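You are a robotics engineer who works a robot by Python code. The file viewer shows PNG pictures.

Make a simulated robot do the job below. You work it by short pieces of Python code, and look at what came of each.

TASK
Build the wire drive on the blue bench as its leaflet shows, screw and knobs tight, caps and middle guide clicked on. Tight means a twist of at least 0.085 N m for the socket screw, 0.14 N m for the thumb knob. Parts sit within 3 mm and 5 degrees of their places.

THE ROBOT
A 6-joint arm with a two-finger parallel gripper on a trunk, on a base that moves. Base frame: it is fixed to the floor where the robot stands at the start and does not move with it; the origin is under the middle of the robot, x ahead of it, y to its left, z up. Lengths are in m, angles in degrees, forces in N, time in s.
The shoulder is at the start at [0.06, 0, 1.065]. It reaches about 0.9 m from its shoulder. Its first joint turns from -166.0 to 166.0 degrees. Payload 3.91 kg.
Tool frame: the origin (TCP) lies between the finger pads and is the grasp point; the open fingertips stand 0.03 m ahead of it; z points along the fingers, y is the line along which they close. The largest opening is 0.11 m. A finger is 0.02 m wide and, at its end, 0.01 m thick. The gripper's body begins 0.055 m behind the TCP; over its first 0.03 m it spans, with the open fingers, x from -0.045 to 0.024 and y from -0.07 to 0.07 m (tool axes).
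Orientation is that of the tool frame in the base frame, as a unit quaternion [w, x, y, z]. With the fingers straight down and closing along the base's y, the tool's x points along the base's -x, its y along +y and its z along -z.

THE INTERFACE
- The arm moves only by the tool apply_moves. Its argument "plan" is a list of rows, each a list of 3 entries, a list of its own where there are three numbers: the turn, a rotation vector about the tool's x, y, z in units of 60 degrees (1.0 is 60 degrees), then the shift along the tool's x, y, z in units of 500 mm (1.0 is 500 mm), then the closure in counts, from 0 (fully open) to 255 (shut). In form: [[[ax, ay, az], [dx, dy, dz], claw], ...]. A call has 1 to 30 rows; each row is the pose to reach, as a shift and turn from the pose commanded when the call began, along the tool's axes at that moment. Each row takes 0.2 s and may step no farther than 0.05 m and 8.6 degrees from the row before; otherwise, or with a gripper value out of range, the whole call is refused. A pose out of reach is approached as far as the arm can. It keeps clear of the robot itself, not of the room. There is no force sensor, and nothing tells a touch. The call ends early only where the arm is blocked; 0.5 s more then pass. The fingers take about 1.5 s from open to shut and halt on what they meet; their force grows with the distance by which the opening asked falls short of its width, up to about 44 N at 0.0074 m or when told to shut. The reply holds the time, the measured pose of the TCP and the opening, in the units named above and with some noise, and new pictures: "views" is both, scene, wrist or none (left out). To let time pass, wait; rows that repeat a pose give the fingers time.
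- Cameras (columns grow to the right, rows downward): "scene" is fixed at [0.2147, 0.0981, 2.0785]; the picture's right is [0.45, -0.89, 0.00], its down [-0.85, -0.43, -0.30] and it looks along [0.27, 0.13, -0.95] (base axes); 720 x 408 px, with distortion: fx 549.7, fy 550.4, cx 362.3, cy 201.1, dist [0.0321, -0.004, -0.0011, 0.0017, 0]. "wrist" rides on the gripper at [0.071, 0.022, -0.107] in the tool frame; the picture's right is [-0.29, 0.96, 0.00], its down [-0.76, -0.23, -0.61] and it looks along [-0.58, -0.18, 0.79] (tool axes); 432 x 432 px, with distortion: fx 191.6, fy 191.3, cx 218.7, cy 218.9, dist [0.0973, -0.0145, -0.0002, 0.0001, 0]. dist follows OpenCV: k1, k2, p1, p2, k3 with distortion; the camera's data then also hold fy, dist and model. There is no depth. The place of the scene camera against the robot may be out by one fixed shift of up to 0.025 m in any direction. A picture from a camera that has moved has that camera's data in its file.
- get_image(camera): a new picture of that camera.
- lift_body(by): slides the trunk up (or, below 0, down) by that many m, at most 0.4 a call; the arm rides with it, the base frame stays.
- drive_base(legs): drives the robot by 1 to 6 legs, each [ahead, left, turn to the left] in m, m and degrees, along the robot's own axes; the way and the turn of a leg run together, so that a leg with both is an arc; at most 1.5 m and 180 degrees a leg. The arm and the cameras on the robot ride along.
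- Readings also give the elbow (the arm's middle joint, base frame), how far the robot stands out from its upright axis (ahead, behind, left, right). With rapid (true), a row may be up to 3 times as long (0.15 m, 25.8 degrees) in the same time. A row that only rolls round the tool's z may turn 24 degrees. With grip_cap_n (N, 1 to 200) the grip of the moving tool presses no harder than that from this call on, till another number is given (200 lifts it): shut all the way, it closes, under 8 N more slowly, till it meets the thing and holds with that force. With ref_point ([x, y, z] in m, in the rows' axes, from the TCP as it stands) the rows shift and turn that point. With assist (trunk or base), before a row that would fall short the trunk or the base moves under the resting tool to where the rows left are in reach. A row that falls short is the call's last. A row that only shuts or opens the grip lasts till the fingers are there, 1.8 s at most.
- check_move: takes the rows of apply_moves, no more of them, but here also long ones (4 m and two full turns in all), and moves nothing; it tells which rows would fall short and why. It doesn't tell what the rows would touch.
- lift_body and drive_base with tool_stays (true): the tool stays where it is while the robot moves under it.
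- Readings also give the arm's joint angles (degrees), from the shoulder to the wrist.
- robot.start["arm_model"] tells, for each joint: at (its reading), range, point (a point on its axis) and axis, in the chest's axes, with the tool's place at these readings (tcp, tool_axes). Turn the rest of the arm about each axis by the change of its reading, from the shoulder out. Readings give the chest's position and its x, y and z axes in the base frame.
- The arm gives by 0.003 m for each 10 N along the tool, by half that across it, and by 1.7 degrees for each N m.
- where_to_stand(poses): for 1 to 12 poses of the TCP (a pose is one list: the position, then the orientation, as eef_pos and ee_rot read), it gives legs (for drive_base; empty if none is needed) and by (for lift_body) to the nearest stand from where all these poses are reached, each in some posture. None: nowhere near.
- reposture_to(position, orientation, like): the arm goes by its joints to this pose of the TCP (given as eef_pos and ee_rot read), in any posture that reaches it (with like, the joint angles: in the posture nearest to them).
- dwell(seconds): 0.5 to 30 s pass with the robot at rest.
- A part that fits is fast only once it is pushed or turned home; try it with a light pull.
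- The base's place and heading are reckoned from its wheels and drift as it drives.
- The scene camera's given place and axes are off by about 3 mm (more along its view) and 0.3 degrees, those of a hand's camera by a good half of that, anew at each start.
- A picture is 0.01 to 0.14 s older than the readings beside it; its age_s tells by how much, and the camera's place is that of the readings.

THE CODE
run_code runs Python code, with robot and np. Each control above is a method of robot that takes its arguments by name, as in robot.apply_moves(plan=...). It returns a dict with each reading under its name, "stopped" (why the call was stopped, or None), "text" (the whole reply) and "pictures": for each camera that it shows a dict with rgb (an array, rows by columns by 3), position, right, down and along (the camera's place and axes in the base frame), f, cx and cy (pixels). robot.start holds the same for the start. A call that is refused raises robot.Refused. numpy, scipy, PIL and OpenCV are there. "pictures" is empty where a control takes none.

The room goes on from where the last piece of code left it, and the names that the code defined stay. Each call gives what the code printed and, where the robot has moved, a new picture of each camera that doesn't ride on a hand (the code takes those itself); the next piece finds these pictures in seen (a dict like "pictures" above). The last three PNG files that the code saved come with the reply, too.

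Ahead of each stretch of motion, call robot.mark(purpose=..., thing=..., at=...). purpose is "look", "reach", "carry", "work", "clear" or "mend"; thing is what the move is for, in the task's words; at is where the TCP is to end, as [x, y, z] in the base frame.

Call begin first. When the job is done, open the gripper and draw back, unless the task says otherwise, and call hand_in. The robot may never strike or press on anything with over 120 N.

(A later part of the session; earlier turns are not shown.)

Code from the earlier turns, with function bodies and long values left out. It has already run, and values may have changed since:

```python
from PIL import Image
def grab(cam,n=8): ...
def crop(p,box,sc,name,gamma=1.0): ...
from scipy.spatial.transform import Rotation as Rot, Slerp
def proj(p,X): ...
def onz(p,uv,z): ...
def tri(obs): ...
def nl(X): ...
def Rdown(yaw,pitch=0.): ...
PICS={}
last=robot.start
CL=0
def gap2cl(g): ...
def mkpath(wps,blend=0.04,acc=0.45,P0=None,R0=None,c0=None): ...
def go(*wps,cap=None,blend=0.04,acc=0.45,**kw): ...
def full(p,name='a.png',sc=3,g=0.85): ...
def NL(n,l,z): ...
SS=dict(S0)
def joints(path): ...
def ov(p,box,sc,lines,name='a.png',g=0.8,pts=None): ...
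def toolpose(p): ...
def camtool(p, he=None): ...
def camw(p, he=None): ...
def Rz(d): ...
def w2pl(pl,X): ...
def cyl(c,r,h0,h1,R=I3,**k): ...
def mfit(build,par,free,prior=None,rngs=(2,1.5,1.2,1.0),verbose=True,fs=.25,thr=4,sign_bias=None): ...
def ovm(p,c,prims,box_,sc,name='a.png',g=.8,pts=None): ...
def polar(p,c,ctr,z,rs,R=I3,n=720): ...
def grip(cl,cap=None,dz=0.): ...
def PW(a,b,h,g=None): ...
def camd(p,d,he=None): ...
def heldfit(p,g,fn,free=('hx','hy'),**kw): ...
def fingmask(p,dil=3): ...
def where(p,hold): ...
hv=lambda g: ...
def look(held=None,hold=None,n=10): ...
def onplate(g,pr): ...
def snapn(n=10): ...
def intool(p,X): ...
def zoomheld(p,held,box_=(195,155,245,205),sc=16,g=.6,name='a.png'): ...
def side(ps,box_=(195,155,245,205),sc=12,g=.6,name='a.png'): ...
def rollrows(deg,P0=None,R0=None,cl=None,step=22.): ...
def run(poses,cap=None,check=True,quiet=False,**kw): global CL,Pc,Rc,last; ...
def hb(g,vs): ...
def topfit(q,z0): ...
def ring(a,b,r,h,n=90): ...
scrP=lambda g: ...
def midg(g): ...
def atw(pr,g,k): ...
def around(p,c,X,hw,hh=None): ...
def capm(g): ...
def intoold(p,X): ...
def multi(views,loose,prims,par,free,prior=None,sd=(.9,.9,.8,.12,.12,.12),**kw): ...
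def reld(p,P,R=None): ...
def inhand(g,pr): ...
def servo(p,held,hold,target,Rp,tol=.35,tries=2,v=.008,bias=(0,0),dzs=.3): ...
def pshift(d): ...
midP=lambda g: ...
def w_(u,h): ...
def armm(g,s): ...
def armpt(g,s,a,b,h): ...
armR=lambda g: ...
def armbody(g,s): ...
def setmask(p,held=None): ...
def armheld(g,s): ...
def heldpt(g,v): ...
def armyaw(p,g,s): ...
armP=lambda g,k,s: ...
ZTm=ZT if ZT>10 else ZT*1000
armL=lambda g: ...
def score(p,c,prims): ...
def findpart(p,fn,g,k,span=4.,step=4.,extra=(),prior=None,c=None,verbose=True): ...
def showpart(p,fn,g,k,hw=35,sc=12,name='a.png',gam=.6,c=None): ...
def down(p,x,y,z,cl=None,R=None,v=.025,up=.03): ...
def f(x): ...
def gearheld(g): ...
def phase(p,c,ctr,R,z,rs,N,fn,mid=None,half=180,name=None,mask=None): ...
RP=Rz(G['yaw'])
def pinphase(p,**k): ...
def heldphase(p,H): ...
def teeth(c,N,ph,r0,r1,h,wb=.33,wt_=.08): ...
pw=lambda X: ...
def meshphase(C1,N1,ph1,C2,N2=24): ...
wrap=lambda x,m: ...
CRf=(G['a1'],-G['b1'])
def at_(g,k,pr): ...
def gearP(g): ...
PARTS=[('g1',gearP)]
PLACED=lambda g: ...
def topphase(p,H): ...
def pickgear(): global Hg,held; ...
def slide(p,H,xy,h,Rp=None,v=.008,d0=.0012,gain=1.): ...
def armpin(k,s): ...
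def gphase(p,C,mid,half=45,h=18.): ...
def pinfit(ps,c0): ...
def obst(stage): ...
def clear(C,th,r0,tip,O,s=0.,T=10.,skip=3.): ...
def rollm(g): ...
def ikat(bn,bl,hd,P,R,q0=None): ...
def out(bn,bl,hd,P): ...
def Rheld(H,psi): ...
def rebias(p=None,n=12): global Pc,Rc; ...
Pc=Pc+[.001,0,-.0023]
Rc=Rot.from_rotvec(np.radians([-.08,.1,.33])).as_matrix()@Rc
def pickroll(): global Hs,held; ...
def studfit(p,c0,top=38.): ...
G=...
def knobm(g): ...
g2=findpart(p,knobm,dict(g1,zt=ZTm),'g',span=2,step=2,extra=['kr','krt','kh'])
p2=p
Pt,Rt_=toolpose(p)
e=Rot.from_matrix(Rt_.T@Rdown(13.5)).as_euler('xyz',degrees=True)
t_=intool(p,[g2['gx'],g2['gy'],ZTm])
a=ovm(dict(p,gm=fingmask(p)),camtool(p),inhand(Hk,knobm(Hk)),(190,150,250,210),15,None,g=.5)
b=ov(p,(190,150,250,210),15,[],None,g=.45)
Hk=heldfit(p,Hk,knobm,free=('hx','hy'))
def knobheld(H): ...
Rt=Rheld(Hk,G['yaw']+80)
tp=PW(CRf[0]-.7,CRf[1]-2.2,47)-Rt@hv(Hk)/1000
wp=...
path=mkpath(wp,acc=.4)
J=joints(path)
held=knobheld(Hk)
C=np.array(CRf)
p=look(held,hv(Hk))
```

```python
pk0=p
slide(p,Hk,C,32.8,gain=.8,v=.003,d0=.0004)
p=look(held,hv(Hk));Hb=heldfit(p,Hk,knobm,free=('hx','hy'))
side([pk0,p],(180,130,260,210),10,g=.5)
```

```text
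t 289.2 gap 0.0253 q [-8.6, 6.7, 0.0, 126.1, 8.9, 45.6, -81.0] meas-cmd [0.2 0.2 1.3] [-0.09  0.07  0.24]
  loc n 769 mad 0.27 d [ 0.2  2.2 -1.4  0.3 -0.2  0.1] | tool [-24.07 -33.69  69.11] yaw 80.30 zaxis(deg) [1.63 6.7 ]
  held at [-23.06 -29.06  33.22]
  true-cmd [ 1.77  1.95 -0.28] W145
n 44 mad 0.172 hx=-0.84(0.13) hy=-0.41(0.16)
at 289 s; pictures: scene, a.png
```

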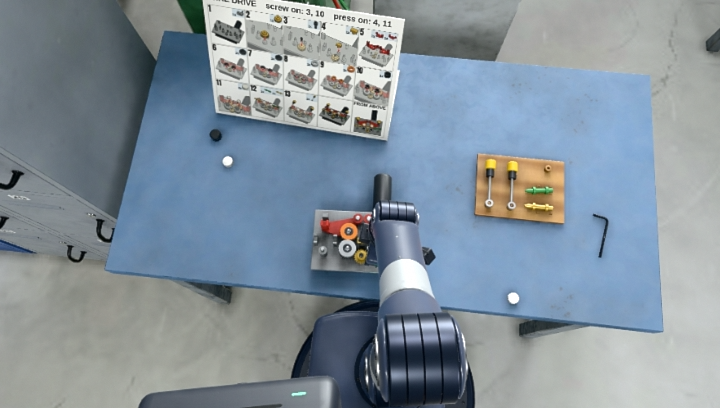

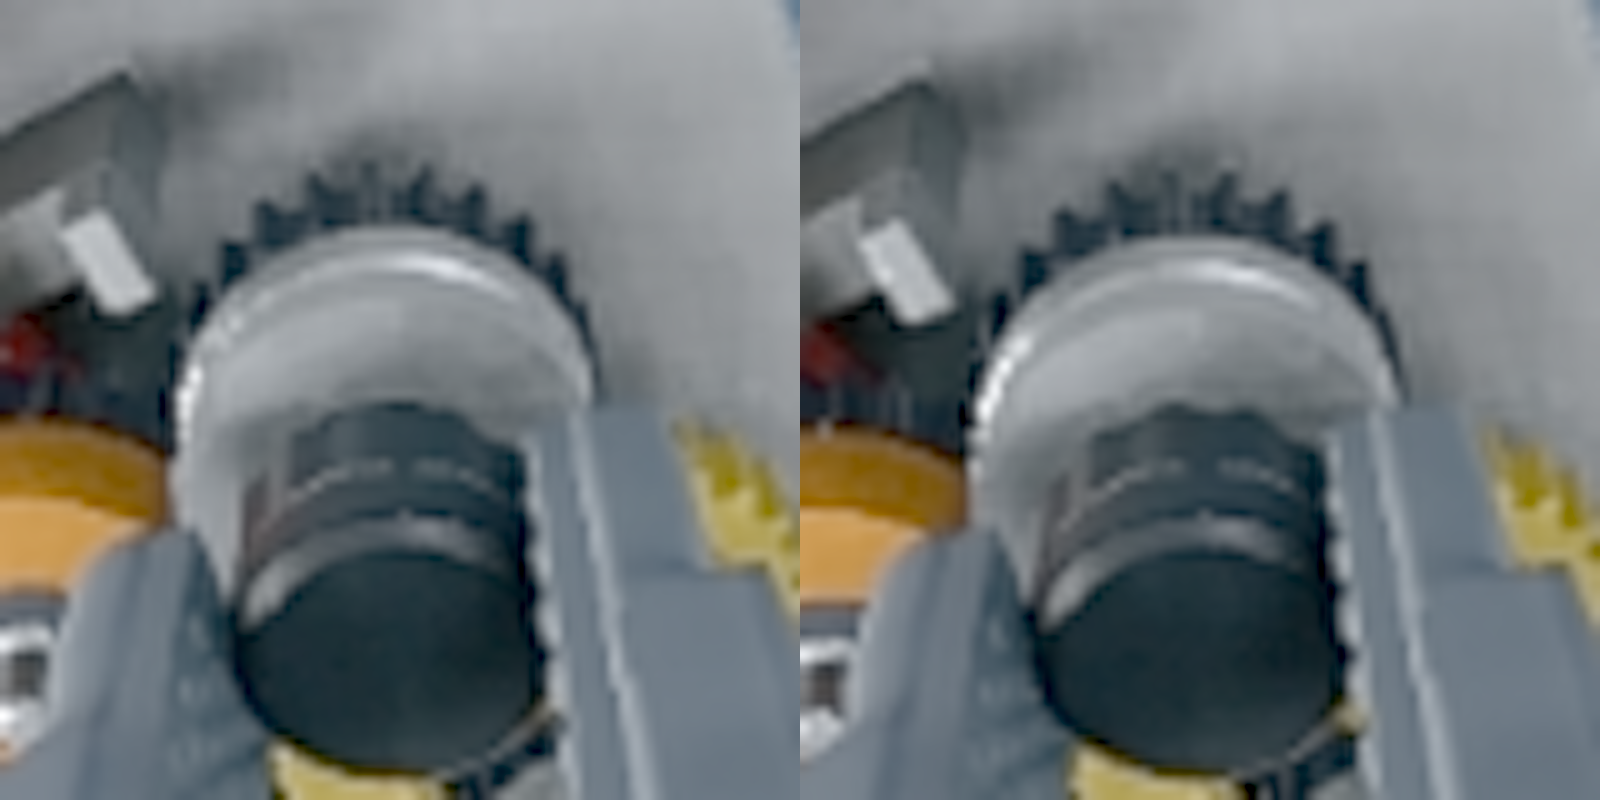

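```python
robot.mark(purpose='work',thing='thumb knob',at=list(Pc))
bias=np.array([1.2,1.2,-.4])
def cmdof(Pp): return PW(*(np.asarray(Pp)-bias))
ctr=np.array([*CRf,0.]);P0=p['Pp'].copy();R0=Rc.copy()
w=np.r_[.4,.8,np.ones(28),.8,.4];ang=np.cumsum(w)/w.sum()*240
poses=[]
for i,a in enumerate(ang):
    Pp=ctr+Rz(-a)@(P0-ctr)+[0,0,-min(1,(i+1)/2)*1.3-a/360];poses.append((cmdof(Pp),Rz(-a)@R0,255))
J=joints(poses);print(J.min(0).round(0),J.max(0).round(0))
run(poses)
pk1=p;p=look(held,hv(Hk));Hb=heldfit(p,Hk,knobm,free=('hx','hy'))
side([pk1,p],(180,130,260,210),10,g=.5)
```

```text
[-21.   4.   0. 120.  -9.  40. -77.   0.] [ -9.  12.   0. 129.   9.  54. 172.   2.]
t 296.1 gap 0.025 q [-15.5, 12.1, 0.0, 120.1, -1.0, 54.6, 172.3] meas-cmd [ 0.7 -0.6  1.8] [-0.18  0.06  0.59]
  loc n 1845 mad 0.30 d [ 1.4  1.3 -0.7 -0.1  0.7  0.1] | tool [-19.66 -28.77  68.83] yaw -159.38 zaxis(deg) [-7.24 -2.01]
  held at [-24.57 -30.25  33.  ]
  true-cmd [1.65 1.16 1.29] W146
n 73 mad 0.105 hx=-0.46(0.08) hy=0.03(0.08)
at 296 s; pictures: scene, a.png
```

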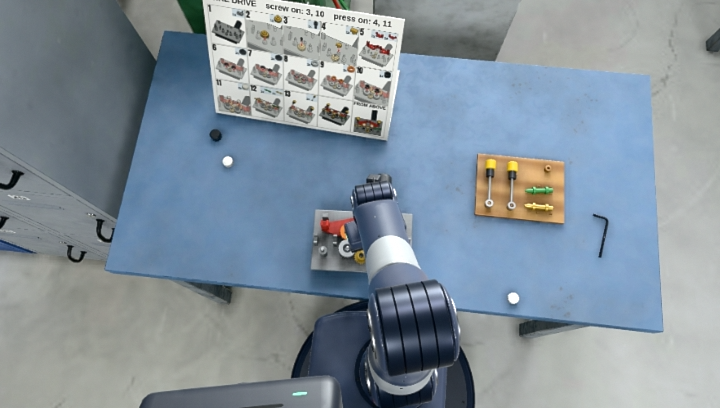

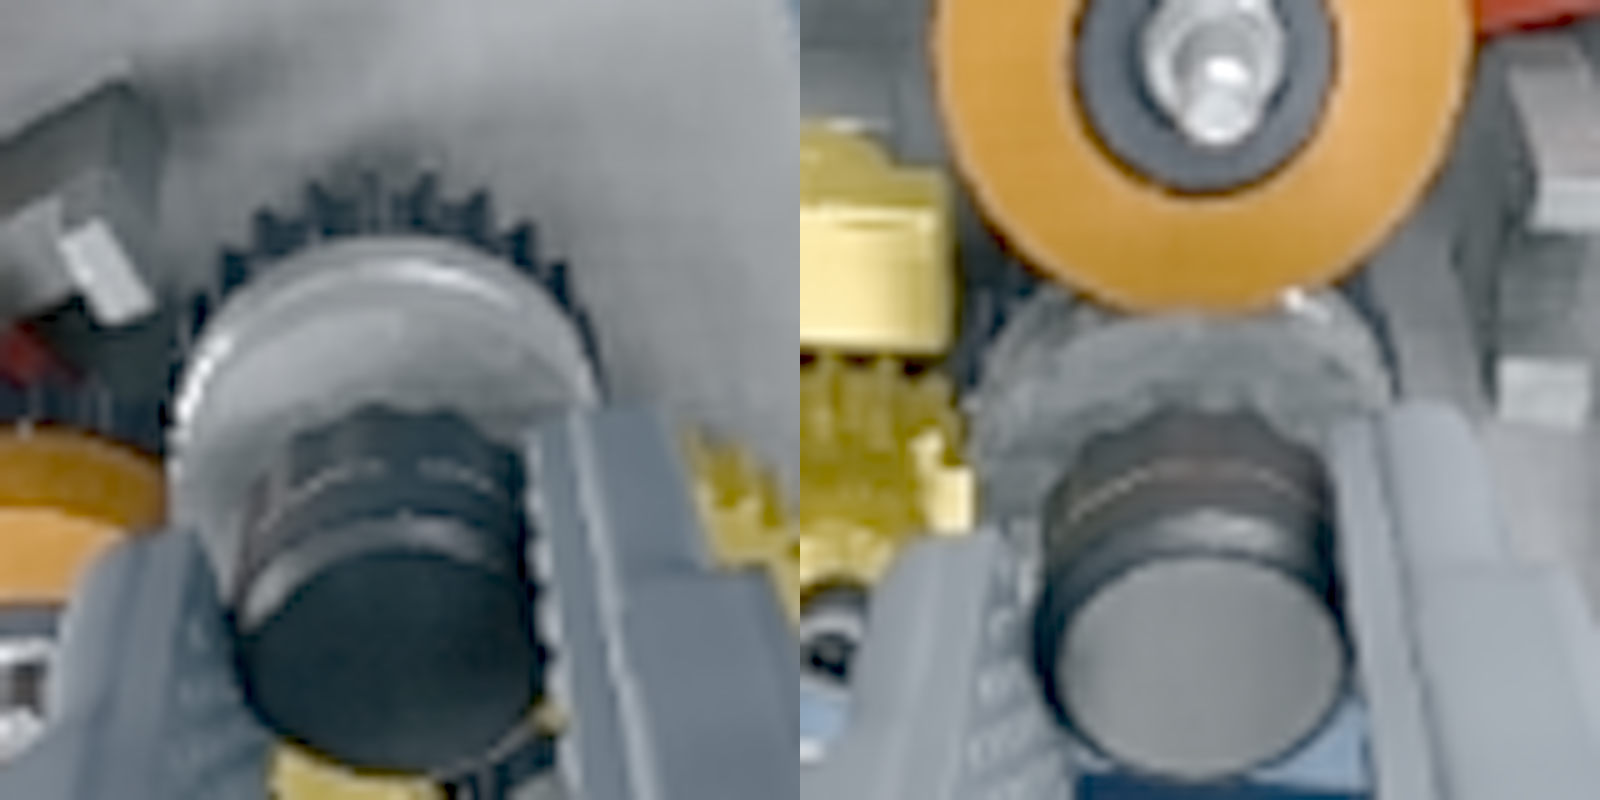

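```python
def knobtop(p,C,h0=50.,show=None,krt=10.56):
    f=lambda g:onplate(G,[cyl((C[0]+g['da'],C[1]+g['db']),g['r'],g['h']-2.5,g['h'],n=60,use='t',nomask=0)])
    q=dict(p,gm=fingmask(p));c=camd(p,p['d'])
    g=mfit(lambda g:[(q,c,f(g))],dict(da=0.,db=0.,h=h0,r=krt),['da','db','h','r'],prior=dict(da=.03,db=.03,r=.3),rngs=(2,1.5,1.2,1))
    if show: ovm(q,c,f(g),(185,140,255,210),12,show,g=.5)
    return g['h']
print(knobtop(p,CRf))
run([(Pc+[0,0,.0012],Rc,255),(Pc+[0,0,.0012],Rc,gap2cl(.034))],quiet=True)
bias=np.array([1.2,1.2,-.2]);Y1=G['yaw']-155.
Pk=cmdof([*CRf,67.])
go(dict(P=Pk,R=Rdown(Y1),v=.01))
p=look(held);print(knobtop(p,CRf,show='a.png'))
```

```text
n 55 mad 0.073 da=0.00(0.03) db=-0.01(0.03) h=51.07(0.11) r=10.42(0.05)
51.067814615408665
t 297.8 gap 0.0338 q [-14.8, 8.0, 0.0, 124.8, 0.0, 47.2, 166.2] meas-cmd [-2.2  0.2 -0.2] [-0.   -0.    0.39]
  loc n 1806 mad 0.29 d [ 0.   1.3 -0.   0.   0.6  0.1] | tool [-23.99 -29.27  68.04] yaw -154.72 zaxis(deg) [-0.48  0.28]
  true-cmd [0.74 1.99 0.84] W147
n 60 mad 0.079 da=0.00(0.03) db=-0.02(0.03) h=51.15(0.12) r=10.37(0.05)
51.14571519474296
at 298 s; pictures: scene, a.png
```

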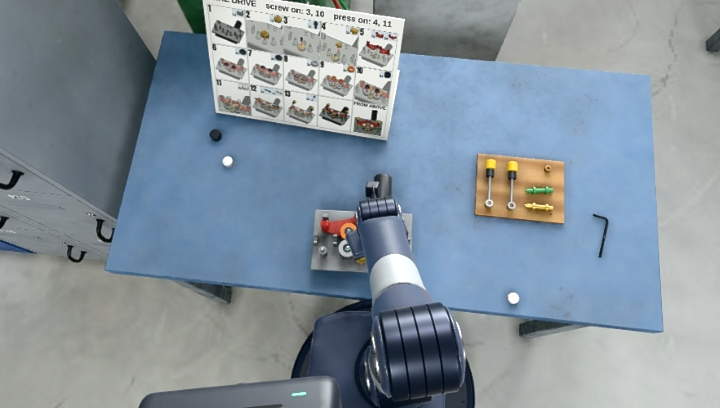

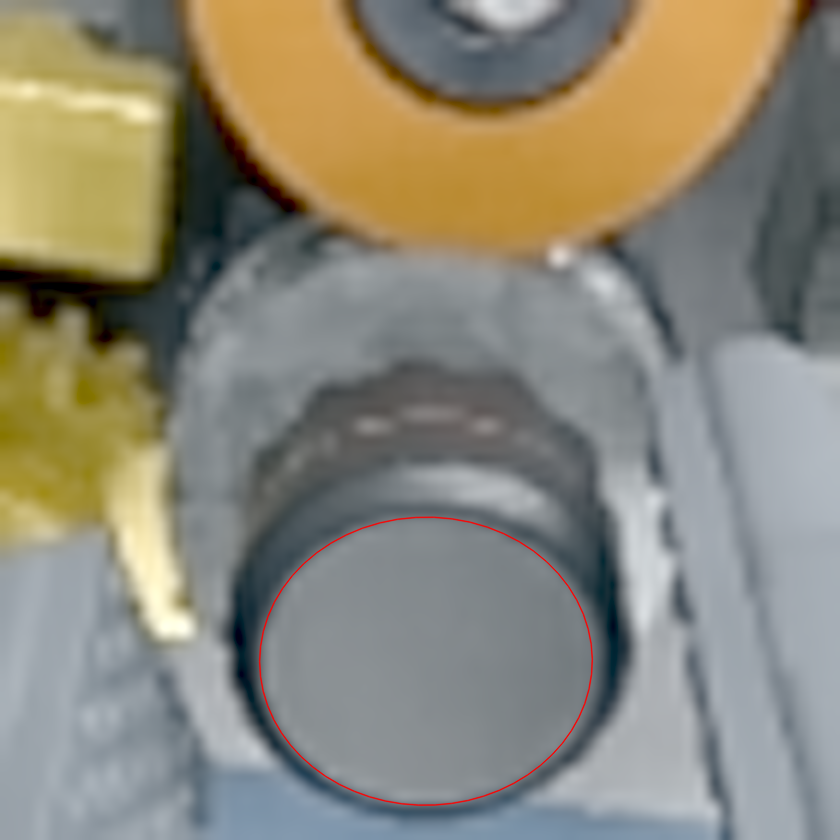

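```python
def stroke(C,ztcp,deg=328.,cap=25,pre=1.4,opn=.034,show='a.png',back=True):
    global p
    P0=cmdof([C[0],C[1],ztcp]);poses=[]
    if back:
        poses+=rollrows(-deg,Pc,cl=gap2cl(opn));Rb=poses[-1][1]
    else: Rb=Rc
    poses+=[(P0,Rb,gap2cl(opn)),(P0,Rb,255),(P0-[0,0,pre/1000],Rb,255)]
    poses+=rollrows(deg,P0-[0,0,pre/1000],Rb,cl=255)
    nb=len(rollrows(-deg)) if back else 0
    if nb: run(poses[:nb+1],quiet=True);poses=poses[nb+1:]
    run(poses,cap=cap)
    p=look(held);pg=p
    h=knobtop(p,C,h0=ztcp-16.5,show=show);return h
HT=[51.1]
HT.append(stroke(CRf,67.));print(HT)
```

```text
t 306.3 gap 0.0249 q [-14.5, 8.4, 0.0, 124.7, 0.3, 46.9, 166.1] meas-cmd [ 1.1 -1.1  1. ] [ 0.16  0.2  -0.12]
  loc n 1852 mad 0.30 d [ 0.1  1.3 -0.3 -0.   0.5  0.1] | tool [-23.   -30.02  66.2 ] yaw -155.05 zaxis(deg) [-0.62  0.38]
  true-cmd [1.73 1.24 0.4 ] W148
n 60 mad 0.139 da=0.00(0.03) db=-0.01(0.03) h=50.35(0.13) r=10.41(0.05)
[51.1, np.float64(50.35266414898794)]
at 306 s; pictures: scene, a.png
```

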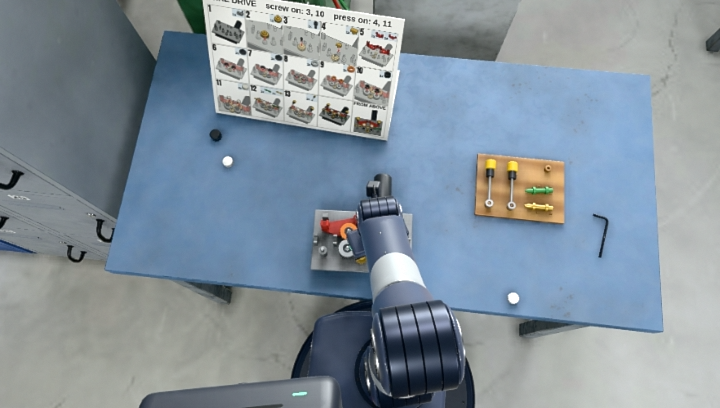

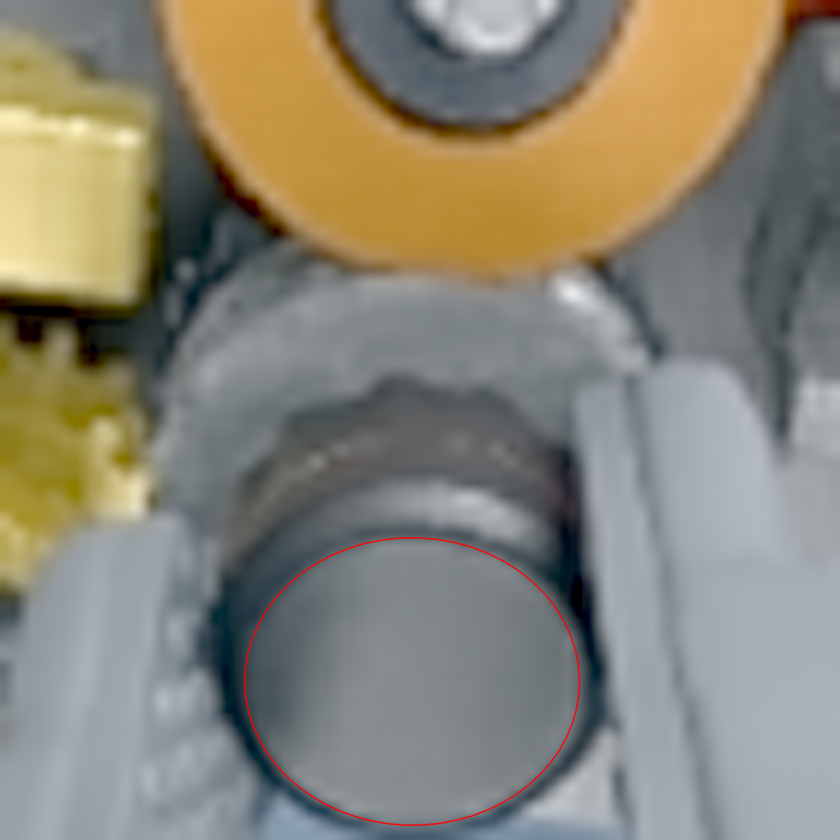

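```python
def stroke(C,ztcp,deg=328.,cap=25,pre=1.4,opn=.033,show='a.png'):
    global p
    P0=cmdof([C[0],C[1],ztcp]);co=gap2cl(opn)
    a=[(Pc,Rc,co)] if CL!=co else []
    a+=rollrows(-deg,Pc,cl=co);Rb=a[-1][1]
    if np.linalg.norm(P0-Pc)>.0007: a+=[(P0,Rb,co)]
    else: P0=Pc.copy()
    run(a,quiet=True)
    P1=P0-[0,0,pre/1000]
    run([(P0,Rb,255),(P1,Rb,255)]+rollrows(deg,P1,Rb,cl=255),cap=cap)
    p=look(held)
    return round(float(knobtop(p,C,h0=HT[-1]-.6,show=show)),2)
HT.append(stroke(CRf,65.6));print(HT)
```

```text
t 314.8 gap 0.0254 q [-14.7, 8.7, 0.0, 124.9, 0.0, 46.5, 166.4] meas-cmd [ 0.9 -1.5  0.1] [-0.   -0.   -0.12]
  loc n 1825 mad 0.29 d [-0.4  2.2 -1.1  0.   0.5  0.1] | tool [-22.89 -29.98  64.72] yaw -154.99 zaxis(deg) [-0.58  0.22]
  true-cmd [1.84 1.28 0.32] W149
n 56 mad 0.239 da=0.00(0.03) db=-0.01(0.03) h=50.52(0.13) r=10.88(0.06)
[51.1, np.float64(50.35266414898794), 50.52]
at 315 s; pictures: scene, a.png
```

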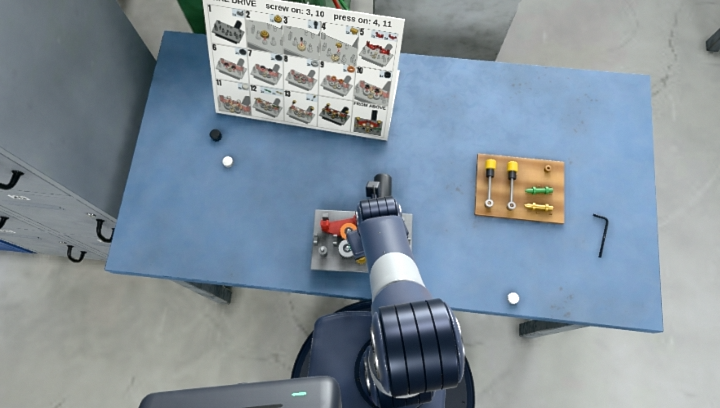

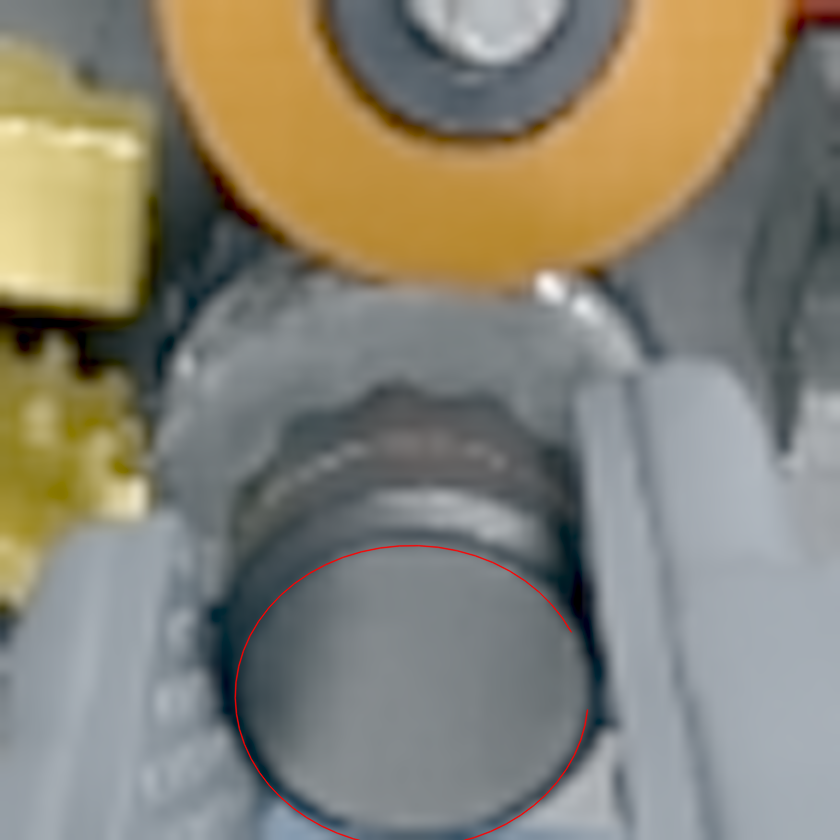

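```python
def knobtop(p,C,h0=50.,show=None,krt=10.4,verbose=False):
    f=lambda g:onplate(G,[cyl((C[0],C[1]),krt,g['h']-2.5,g['h'],n=90,use='t')])
    c=camd(p,p['d']);m=fingmask(p).copy();v=proj(c,PW(C[0],C[1],h0))[1];m[int((v-5)*2):]=255
    q=dict(p,gm=m)
    g=mfit(lambda g:[(q,c,f(g))],dict(h=h0),['h'],rngs=(1.5,1.2,1),verbose=verbose)
    if show: ovm(q,c,f(g),(185,140,255,215),12,show,g=.5)
    return g['h']
def edgeprof(p,C,z,rs=np.arange(8,16,.1),half=25):
    c=camd(p,p['d']);cp=w2pl([G['x'],G['y'],G['z'],G['yaw']],c['position']);mid=np.degrees(np.arctan2(cp[1]-C[1],cp[0]-C[0]))
    im,uv=polar(p,c,PW(C[0],C[1],0)*1000,z,rs,RP,n=720);d=wrap(np.arange(720)*.5-mid,360);return im[:,abs(d)<half].mean((1,2))
for k in('W146','W147','W148','W149'):
    q=PICS[k];s=edgeprof(q,CRf,50.);print(k,round(knobtop(q,CRf,50.3),2),np.arange(8,16,.1)[15:45][np.argmin(s[15:45])].round(1),q['Pp'].round(2))
```

```text
W146 51.08 10.3 [-19.66 -28.77  68.83]
W147 51.28 10.3 [-23.99 -29.27  68.04]
W148 50.51 10.7 [-23.   -30.02  66.2 ]
W149 49.49 11.3 [-22.89 -29.98  64.72]
at 315 s; pictures: none, as the robot has not moved
```

```python
HT=[51.28,50.51,49.49]
HT.append(stroke(CRf,64.4));print(HT)
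```

```text
t 323.3 gap 0.0251 q [-14.7, 8.8, 0.0, 124.8, 0.2, 46.2, 165.7] meas-cmd [1.5 1.4 1. ] [ 0.15 -0.06  0.54]
  loc n 1796 mad 0.30 d [0.2 1.5 0.2 0.1 0.6 0.1] | tool [-21.77 -29.44  64.21] yaw -154.33 zaxis(deg) [-0.44  0.43]
  true-cmd [2.96 1.82 1.21] W150
[51.28, 50.51, 49.49, 48.62]
at 323 s; pictures: scene, a.png
```

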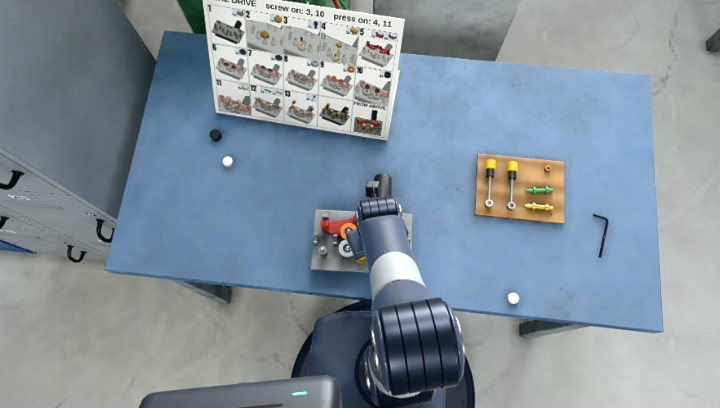

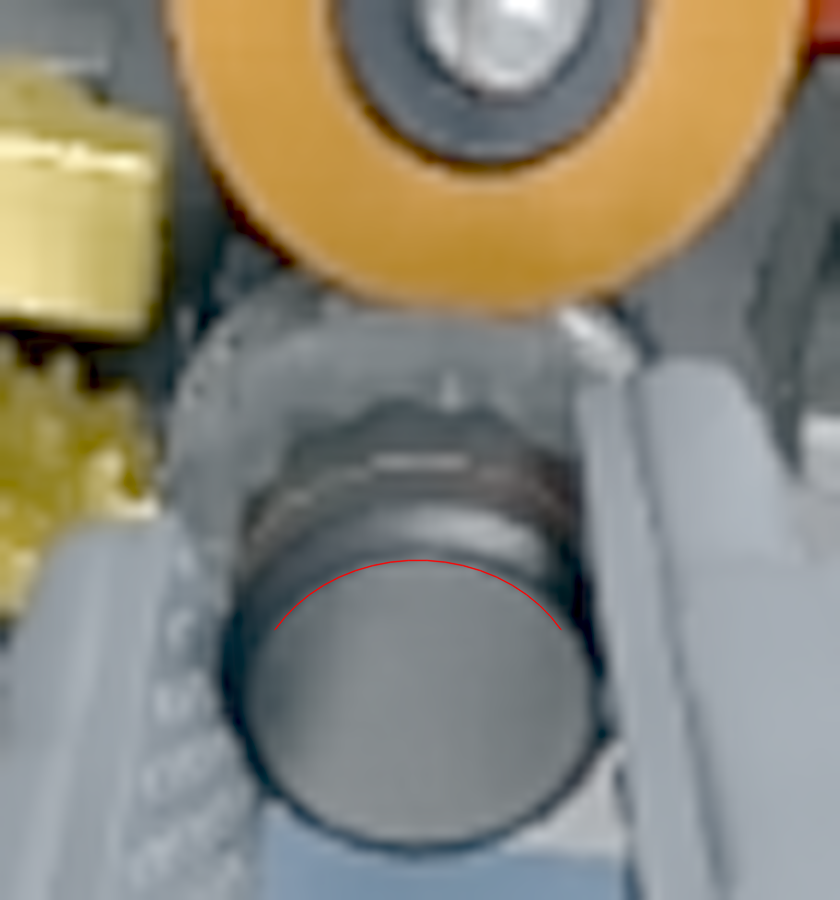

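```python
def ribphase(p,C,hb,half=50):
    c=camd(p,p['d']);cp=w2pl([G['x'],G['y'],G['z'],G['yaw']],c['position']);mid=np.degrees(np.arctan2(cp[1]-C[1],cp[0]-C[0]))
    return np.round(phase(p,c,PW(C[0],C[1],0)*1000,RP,hb,np.arange(12.0,13.3,.2),12,lambda im:-im.mean(-1),mid,half),1)
for k,h in zip(('W147','W148','W149','W150'),HT): print(k,[ribphase(PICS[k],CRf,h-d) for d in(16,17,18)])
pa_=p
HT.append(stroke(CRf,63.2,deg=105.,pre=.8));print(HT,ribphase(p,CRf,HT[-1]-17))
side([pa_,p],(185,140,255,215),12,g=.5)
```

```text
W147 [array([11.7,  4.4]), array([12.,  6.]), array([12.4,  5.7])]
W148 [array([13.2,  4. ]), array([13.4,  5.6]), array([13.6,  5.3])]
W149 [array([15.1,  4.3]), array([14.8,  5.7]), array([14.8,  5. ])]
W150 [array([17.5,  3.4]), array([16.6,  5.1]), array([16.1,  5.1])]
t 327.8 gap 0.0249 q [-14.8, 9.0, 0.0, 125.0, 0.0, 46.0, 166.1] meas-cmd [ 0.4 -0.1  1.5] [ 0.05 -0.1   0.29]
  loc n 1809 mad 0.30 d [ 0.   2.7 -0.6  0.   0.4  0.2] | tool [-22.57 -29.73  62.95] yaw -154.48 zaxis(deg) [-0.39  0.22]
  true-cmd [2.16 1.53 0.75] W151
[51.28, 50.51, 49.49, 48.62, 48.31] [2.7 3.6]
at 328 s; pictures: scene, a.png
```

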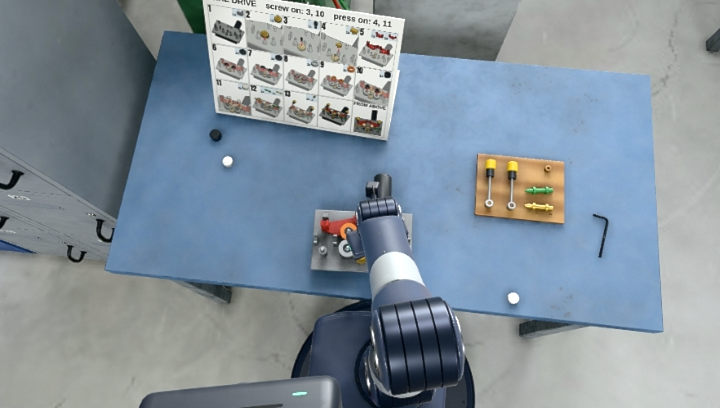

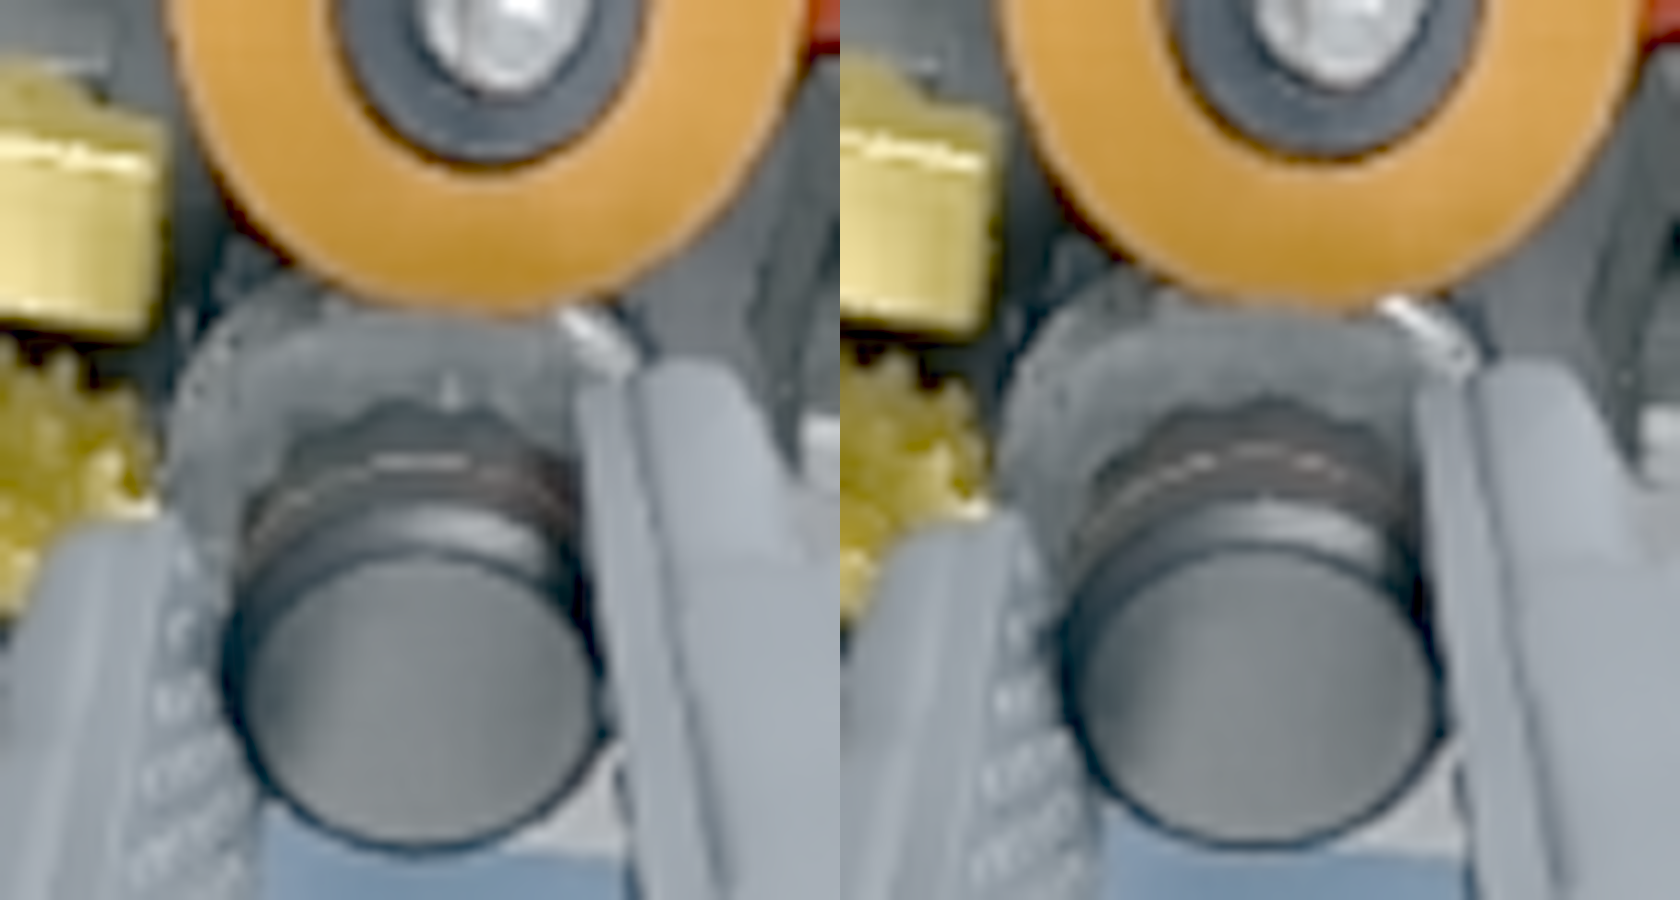

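```python
pa_=p
HT.append(stroke(CRf,62.6,deg=255.,pre=1.));print(HT,ribphase(p,CRf,HT[-1]-17),'free turning would give',(2.7-255)%30)
side([pa_,p],(185,140,255,215),12,g=.5)
```

```text
t 335.5 gap 0.0253 q [-14.7, 9.3, 0.0, 124.9, 0.1, 45.9, 166.1] meas-cmd [1.5 1.3 0.6] [0.06 0.15 0.13]
  loc n 1762 mad 0.30 d [ 0.4  1.4  0.2 -0.   0.6  0.1] | tool [-21.88 -29.44  61.47] yaw -154.75 zaxis(deg) [-0.71  0.25]
  true-cmd [2.85 1.83 0.27] W152
[51.28, 50.51, 49.49, 48.62, 48.31, 48.02] [13.   3.5] free turning would give 17.69999999999999
at 336 s; pictures: scene, a.png
```

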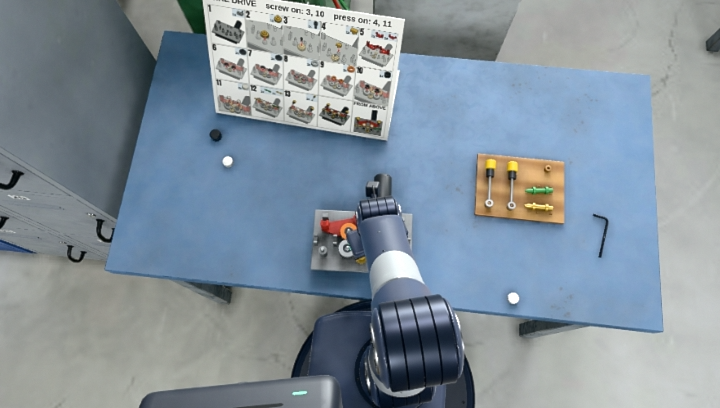

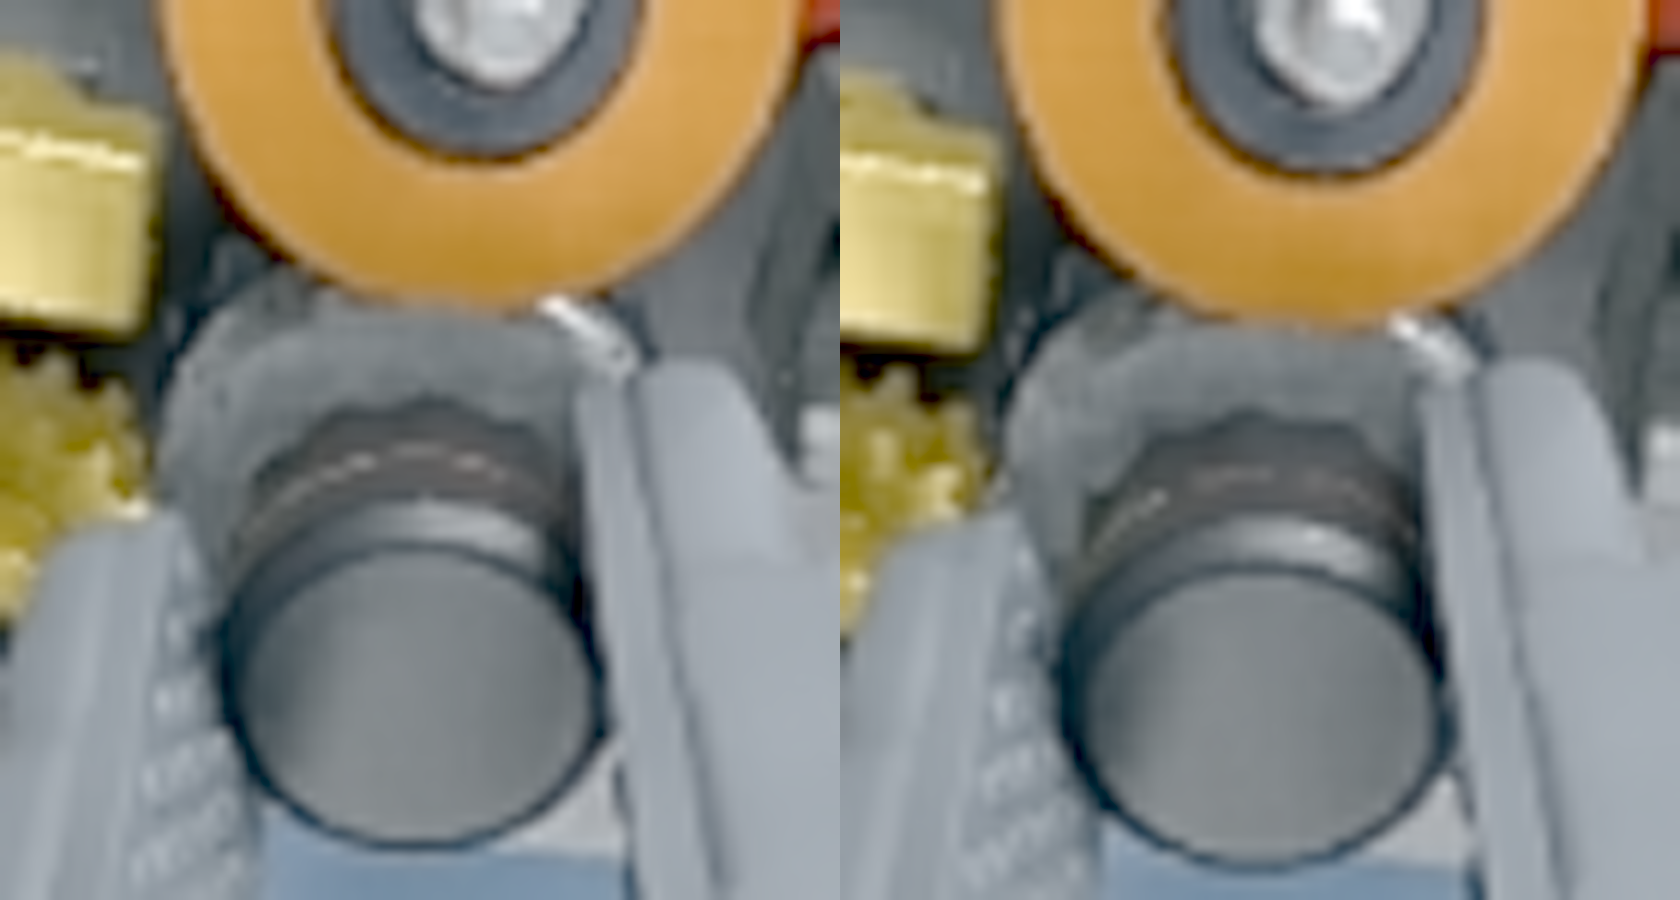

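```python
pa_=p
HT.append(stroke(CRf,61.6,deg=45.,pre=0.0001,cap=200));print(HT,ribphase(p,CRf,HT[-1]-17))
y1=p['yawp'];q1_=last['joint angles'][6];pb_=p
run([(Pc,Rc,gap2cl(.033))])
p=look(held);print('give',y1-p['yawp'],last['joint angles'][6]-q1_,ribphase(p,CRf,31.),knobtop(p,CRf,48.))
side([pa_,pb_,p],(185,140,255,215),8,g=.5)
```

```text
t 339.0 gap 0.0249 q [-15.0, 9.2, 0.0, 125.1, -0.4, 45.5, 166.2] meas-cmd [ 1.7 -1.1 -0.2] [-0.16 -0.2   0.75]
  loc n 1790 mad 0.29 d [0.3 2.1 0.  0.  0.5 0.1] | tool [-22.32 -29.51  61.05] yaw -154.14 zaxis(deg) [-0.37  0.01]
  true-cmd [ 2.41  1.76 -0.15] W153
[51.28, 50.51, 49.49, 48.62, 48.31, 48.02, 48.11] [12.4  4.2]
t 339.5 gap 0.0328 q [-14.9, 9.3, 0.0, 124.9, 0.0, 45.9, 166.5] meas-cmd [-0.3  0.8  1.1] [-0.1   0.21  0.13]
  loc n 1749 mad 0.30 d [ 1.3  1.8 -0.2  0.1  0.5  0.1] | tool [-22.8  -28.76  61.68] yaw -154.89 zaxis(deg) [-0.72  0.16]
  true-cmd [1.92 2.51 0.48] W154
give 0.752028199073294 0.30000000000001137 [11.3  4.5] 47.9976578214502
at 340 s; pictures: scene, a.png
```

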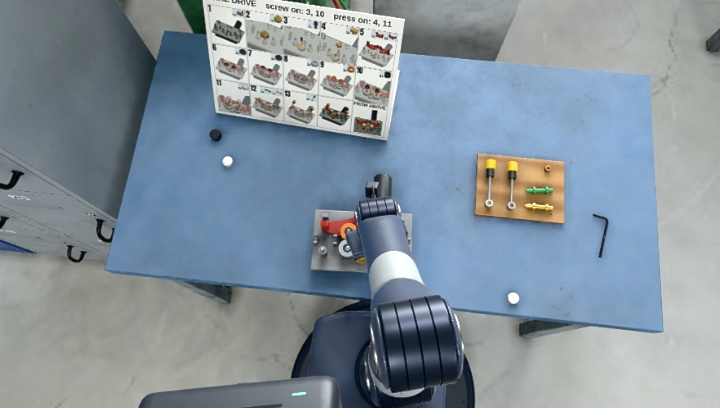

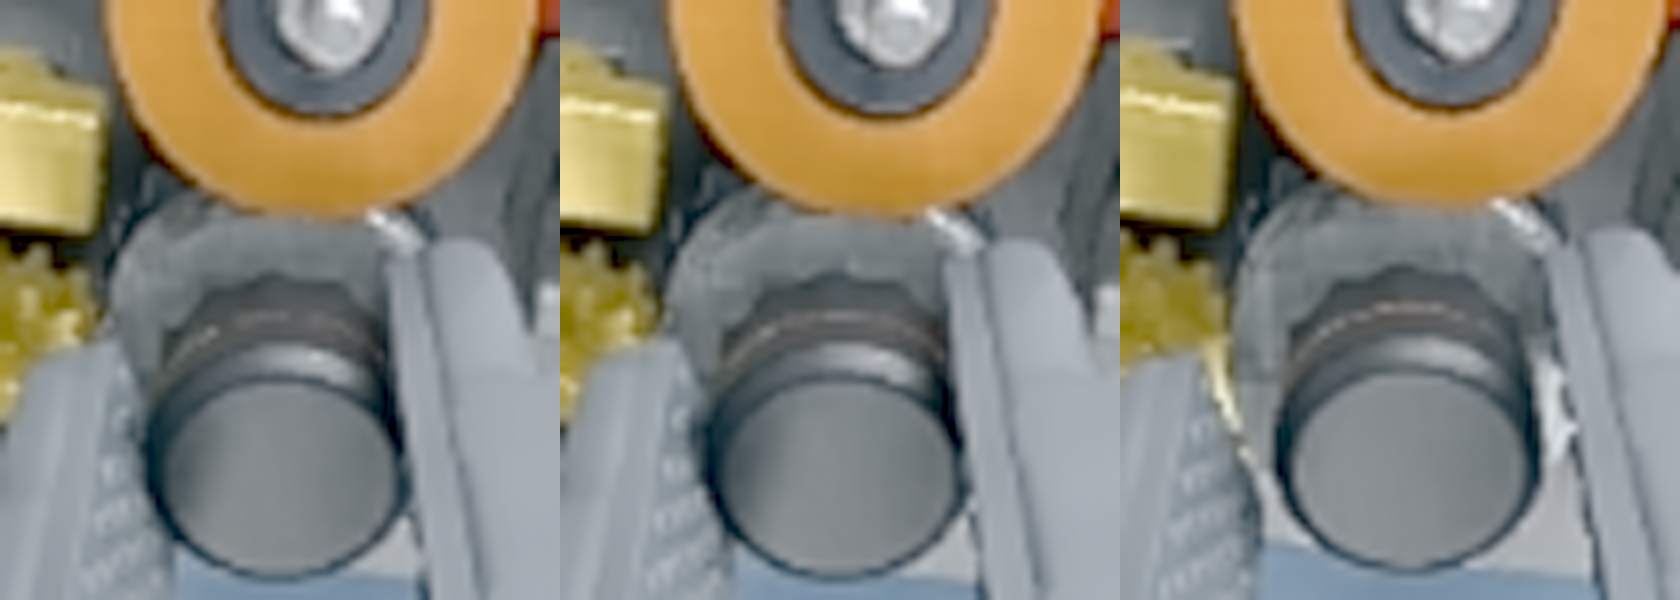

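```python
G.update(k1a=CRf[0],k1b=CRf[1],k1h=31.,kr=12.8,krt=10.4,kh=17.,kc=2.5)
def knobP(g): return [cyl((0,0),13.2,0,14.5,use='',wt=0),cyl((0,0),10.4,14.5,17.,use='',wt=0)]
PARTS.append(('k1',knobP))
S=grab('scene',6);crop(S,(190,0,420,170),6,'a.png',.9)
Sc=SS
for nm,uv in(('BL',(216.5,110.5)),('BR',(388,139))): x=onz(Sc,np.array(uv),.862);print(nm,x,nl(x))
X,r=tri([(Sc,(404.5,17.5)),(camw(PICS['W123']),(1022/3,601/3))]);print(X,nl(X),r)
x=onz(Sc,np.array([215.5,134.5]),.877);print('knob',x,nl(x))
full(PICS['W96'],'b.png')
```

```text
BL [0.5991 0.7017 0.862 ] [0.8071 0.4465]
BR [0.7192 0.2979 0.862 ] [0.7777 0.0264]
[0.9588 0.3813 0.8791] [1.0313 0.0204] [array([-4.0881, 25.1241]), array([ 4.9455, 44.9842])]
knob [0.5398 0.6643 0.877 ] [0.7384 0.4323]
at 340 s; pictures: a.png, b.png
```

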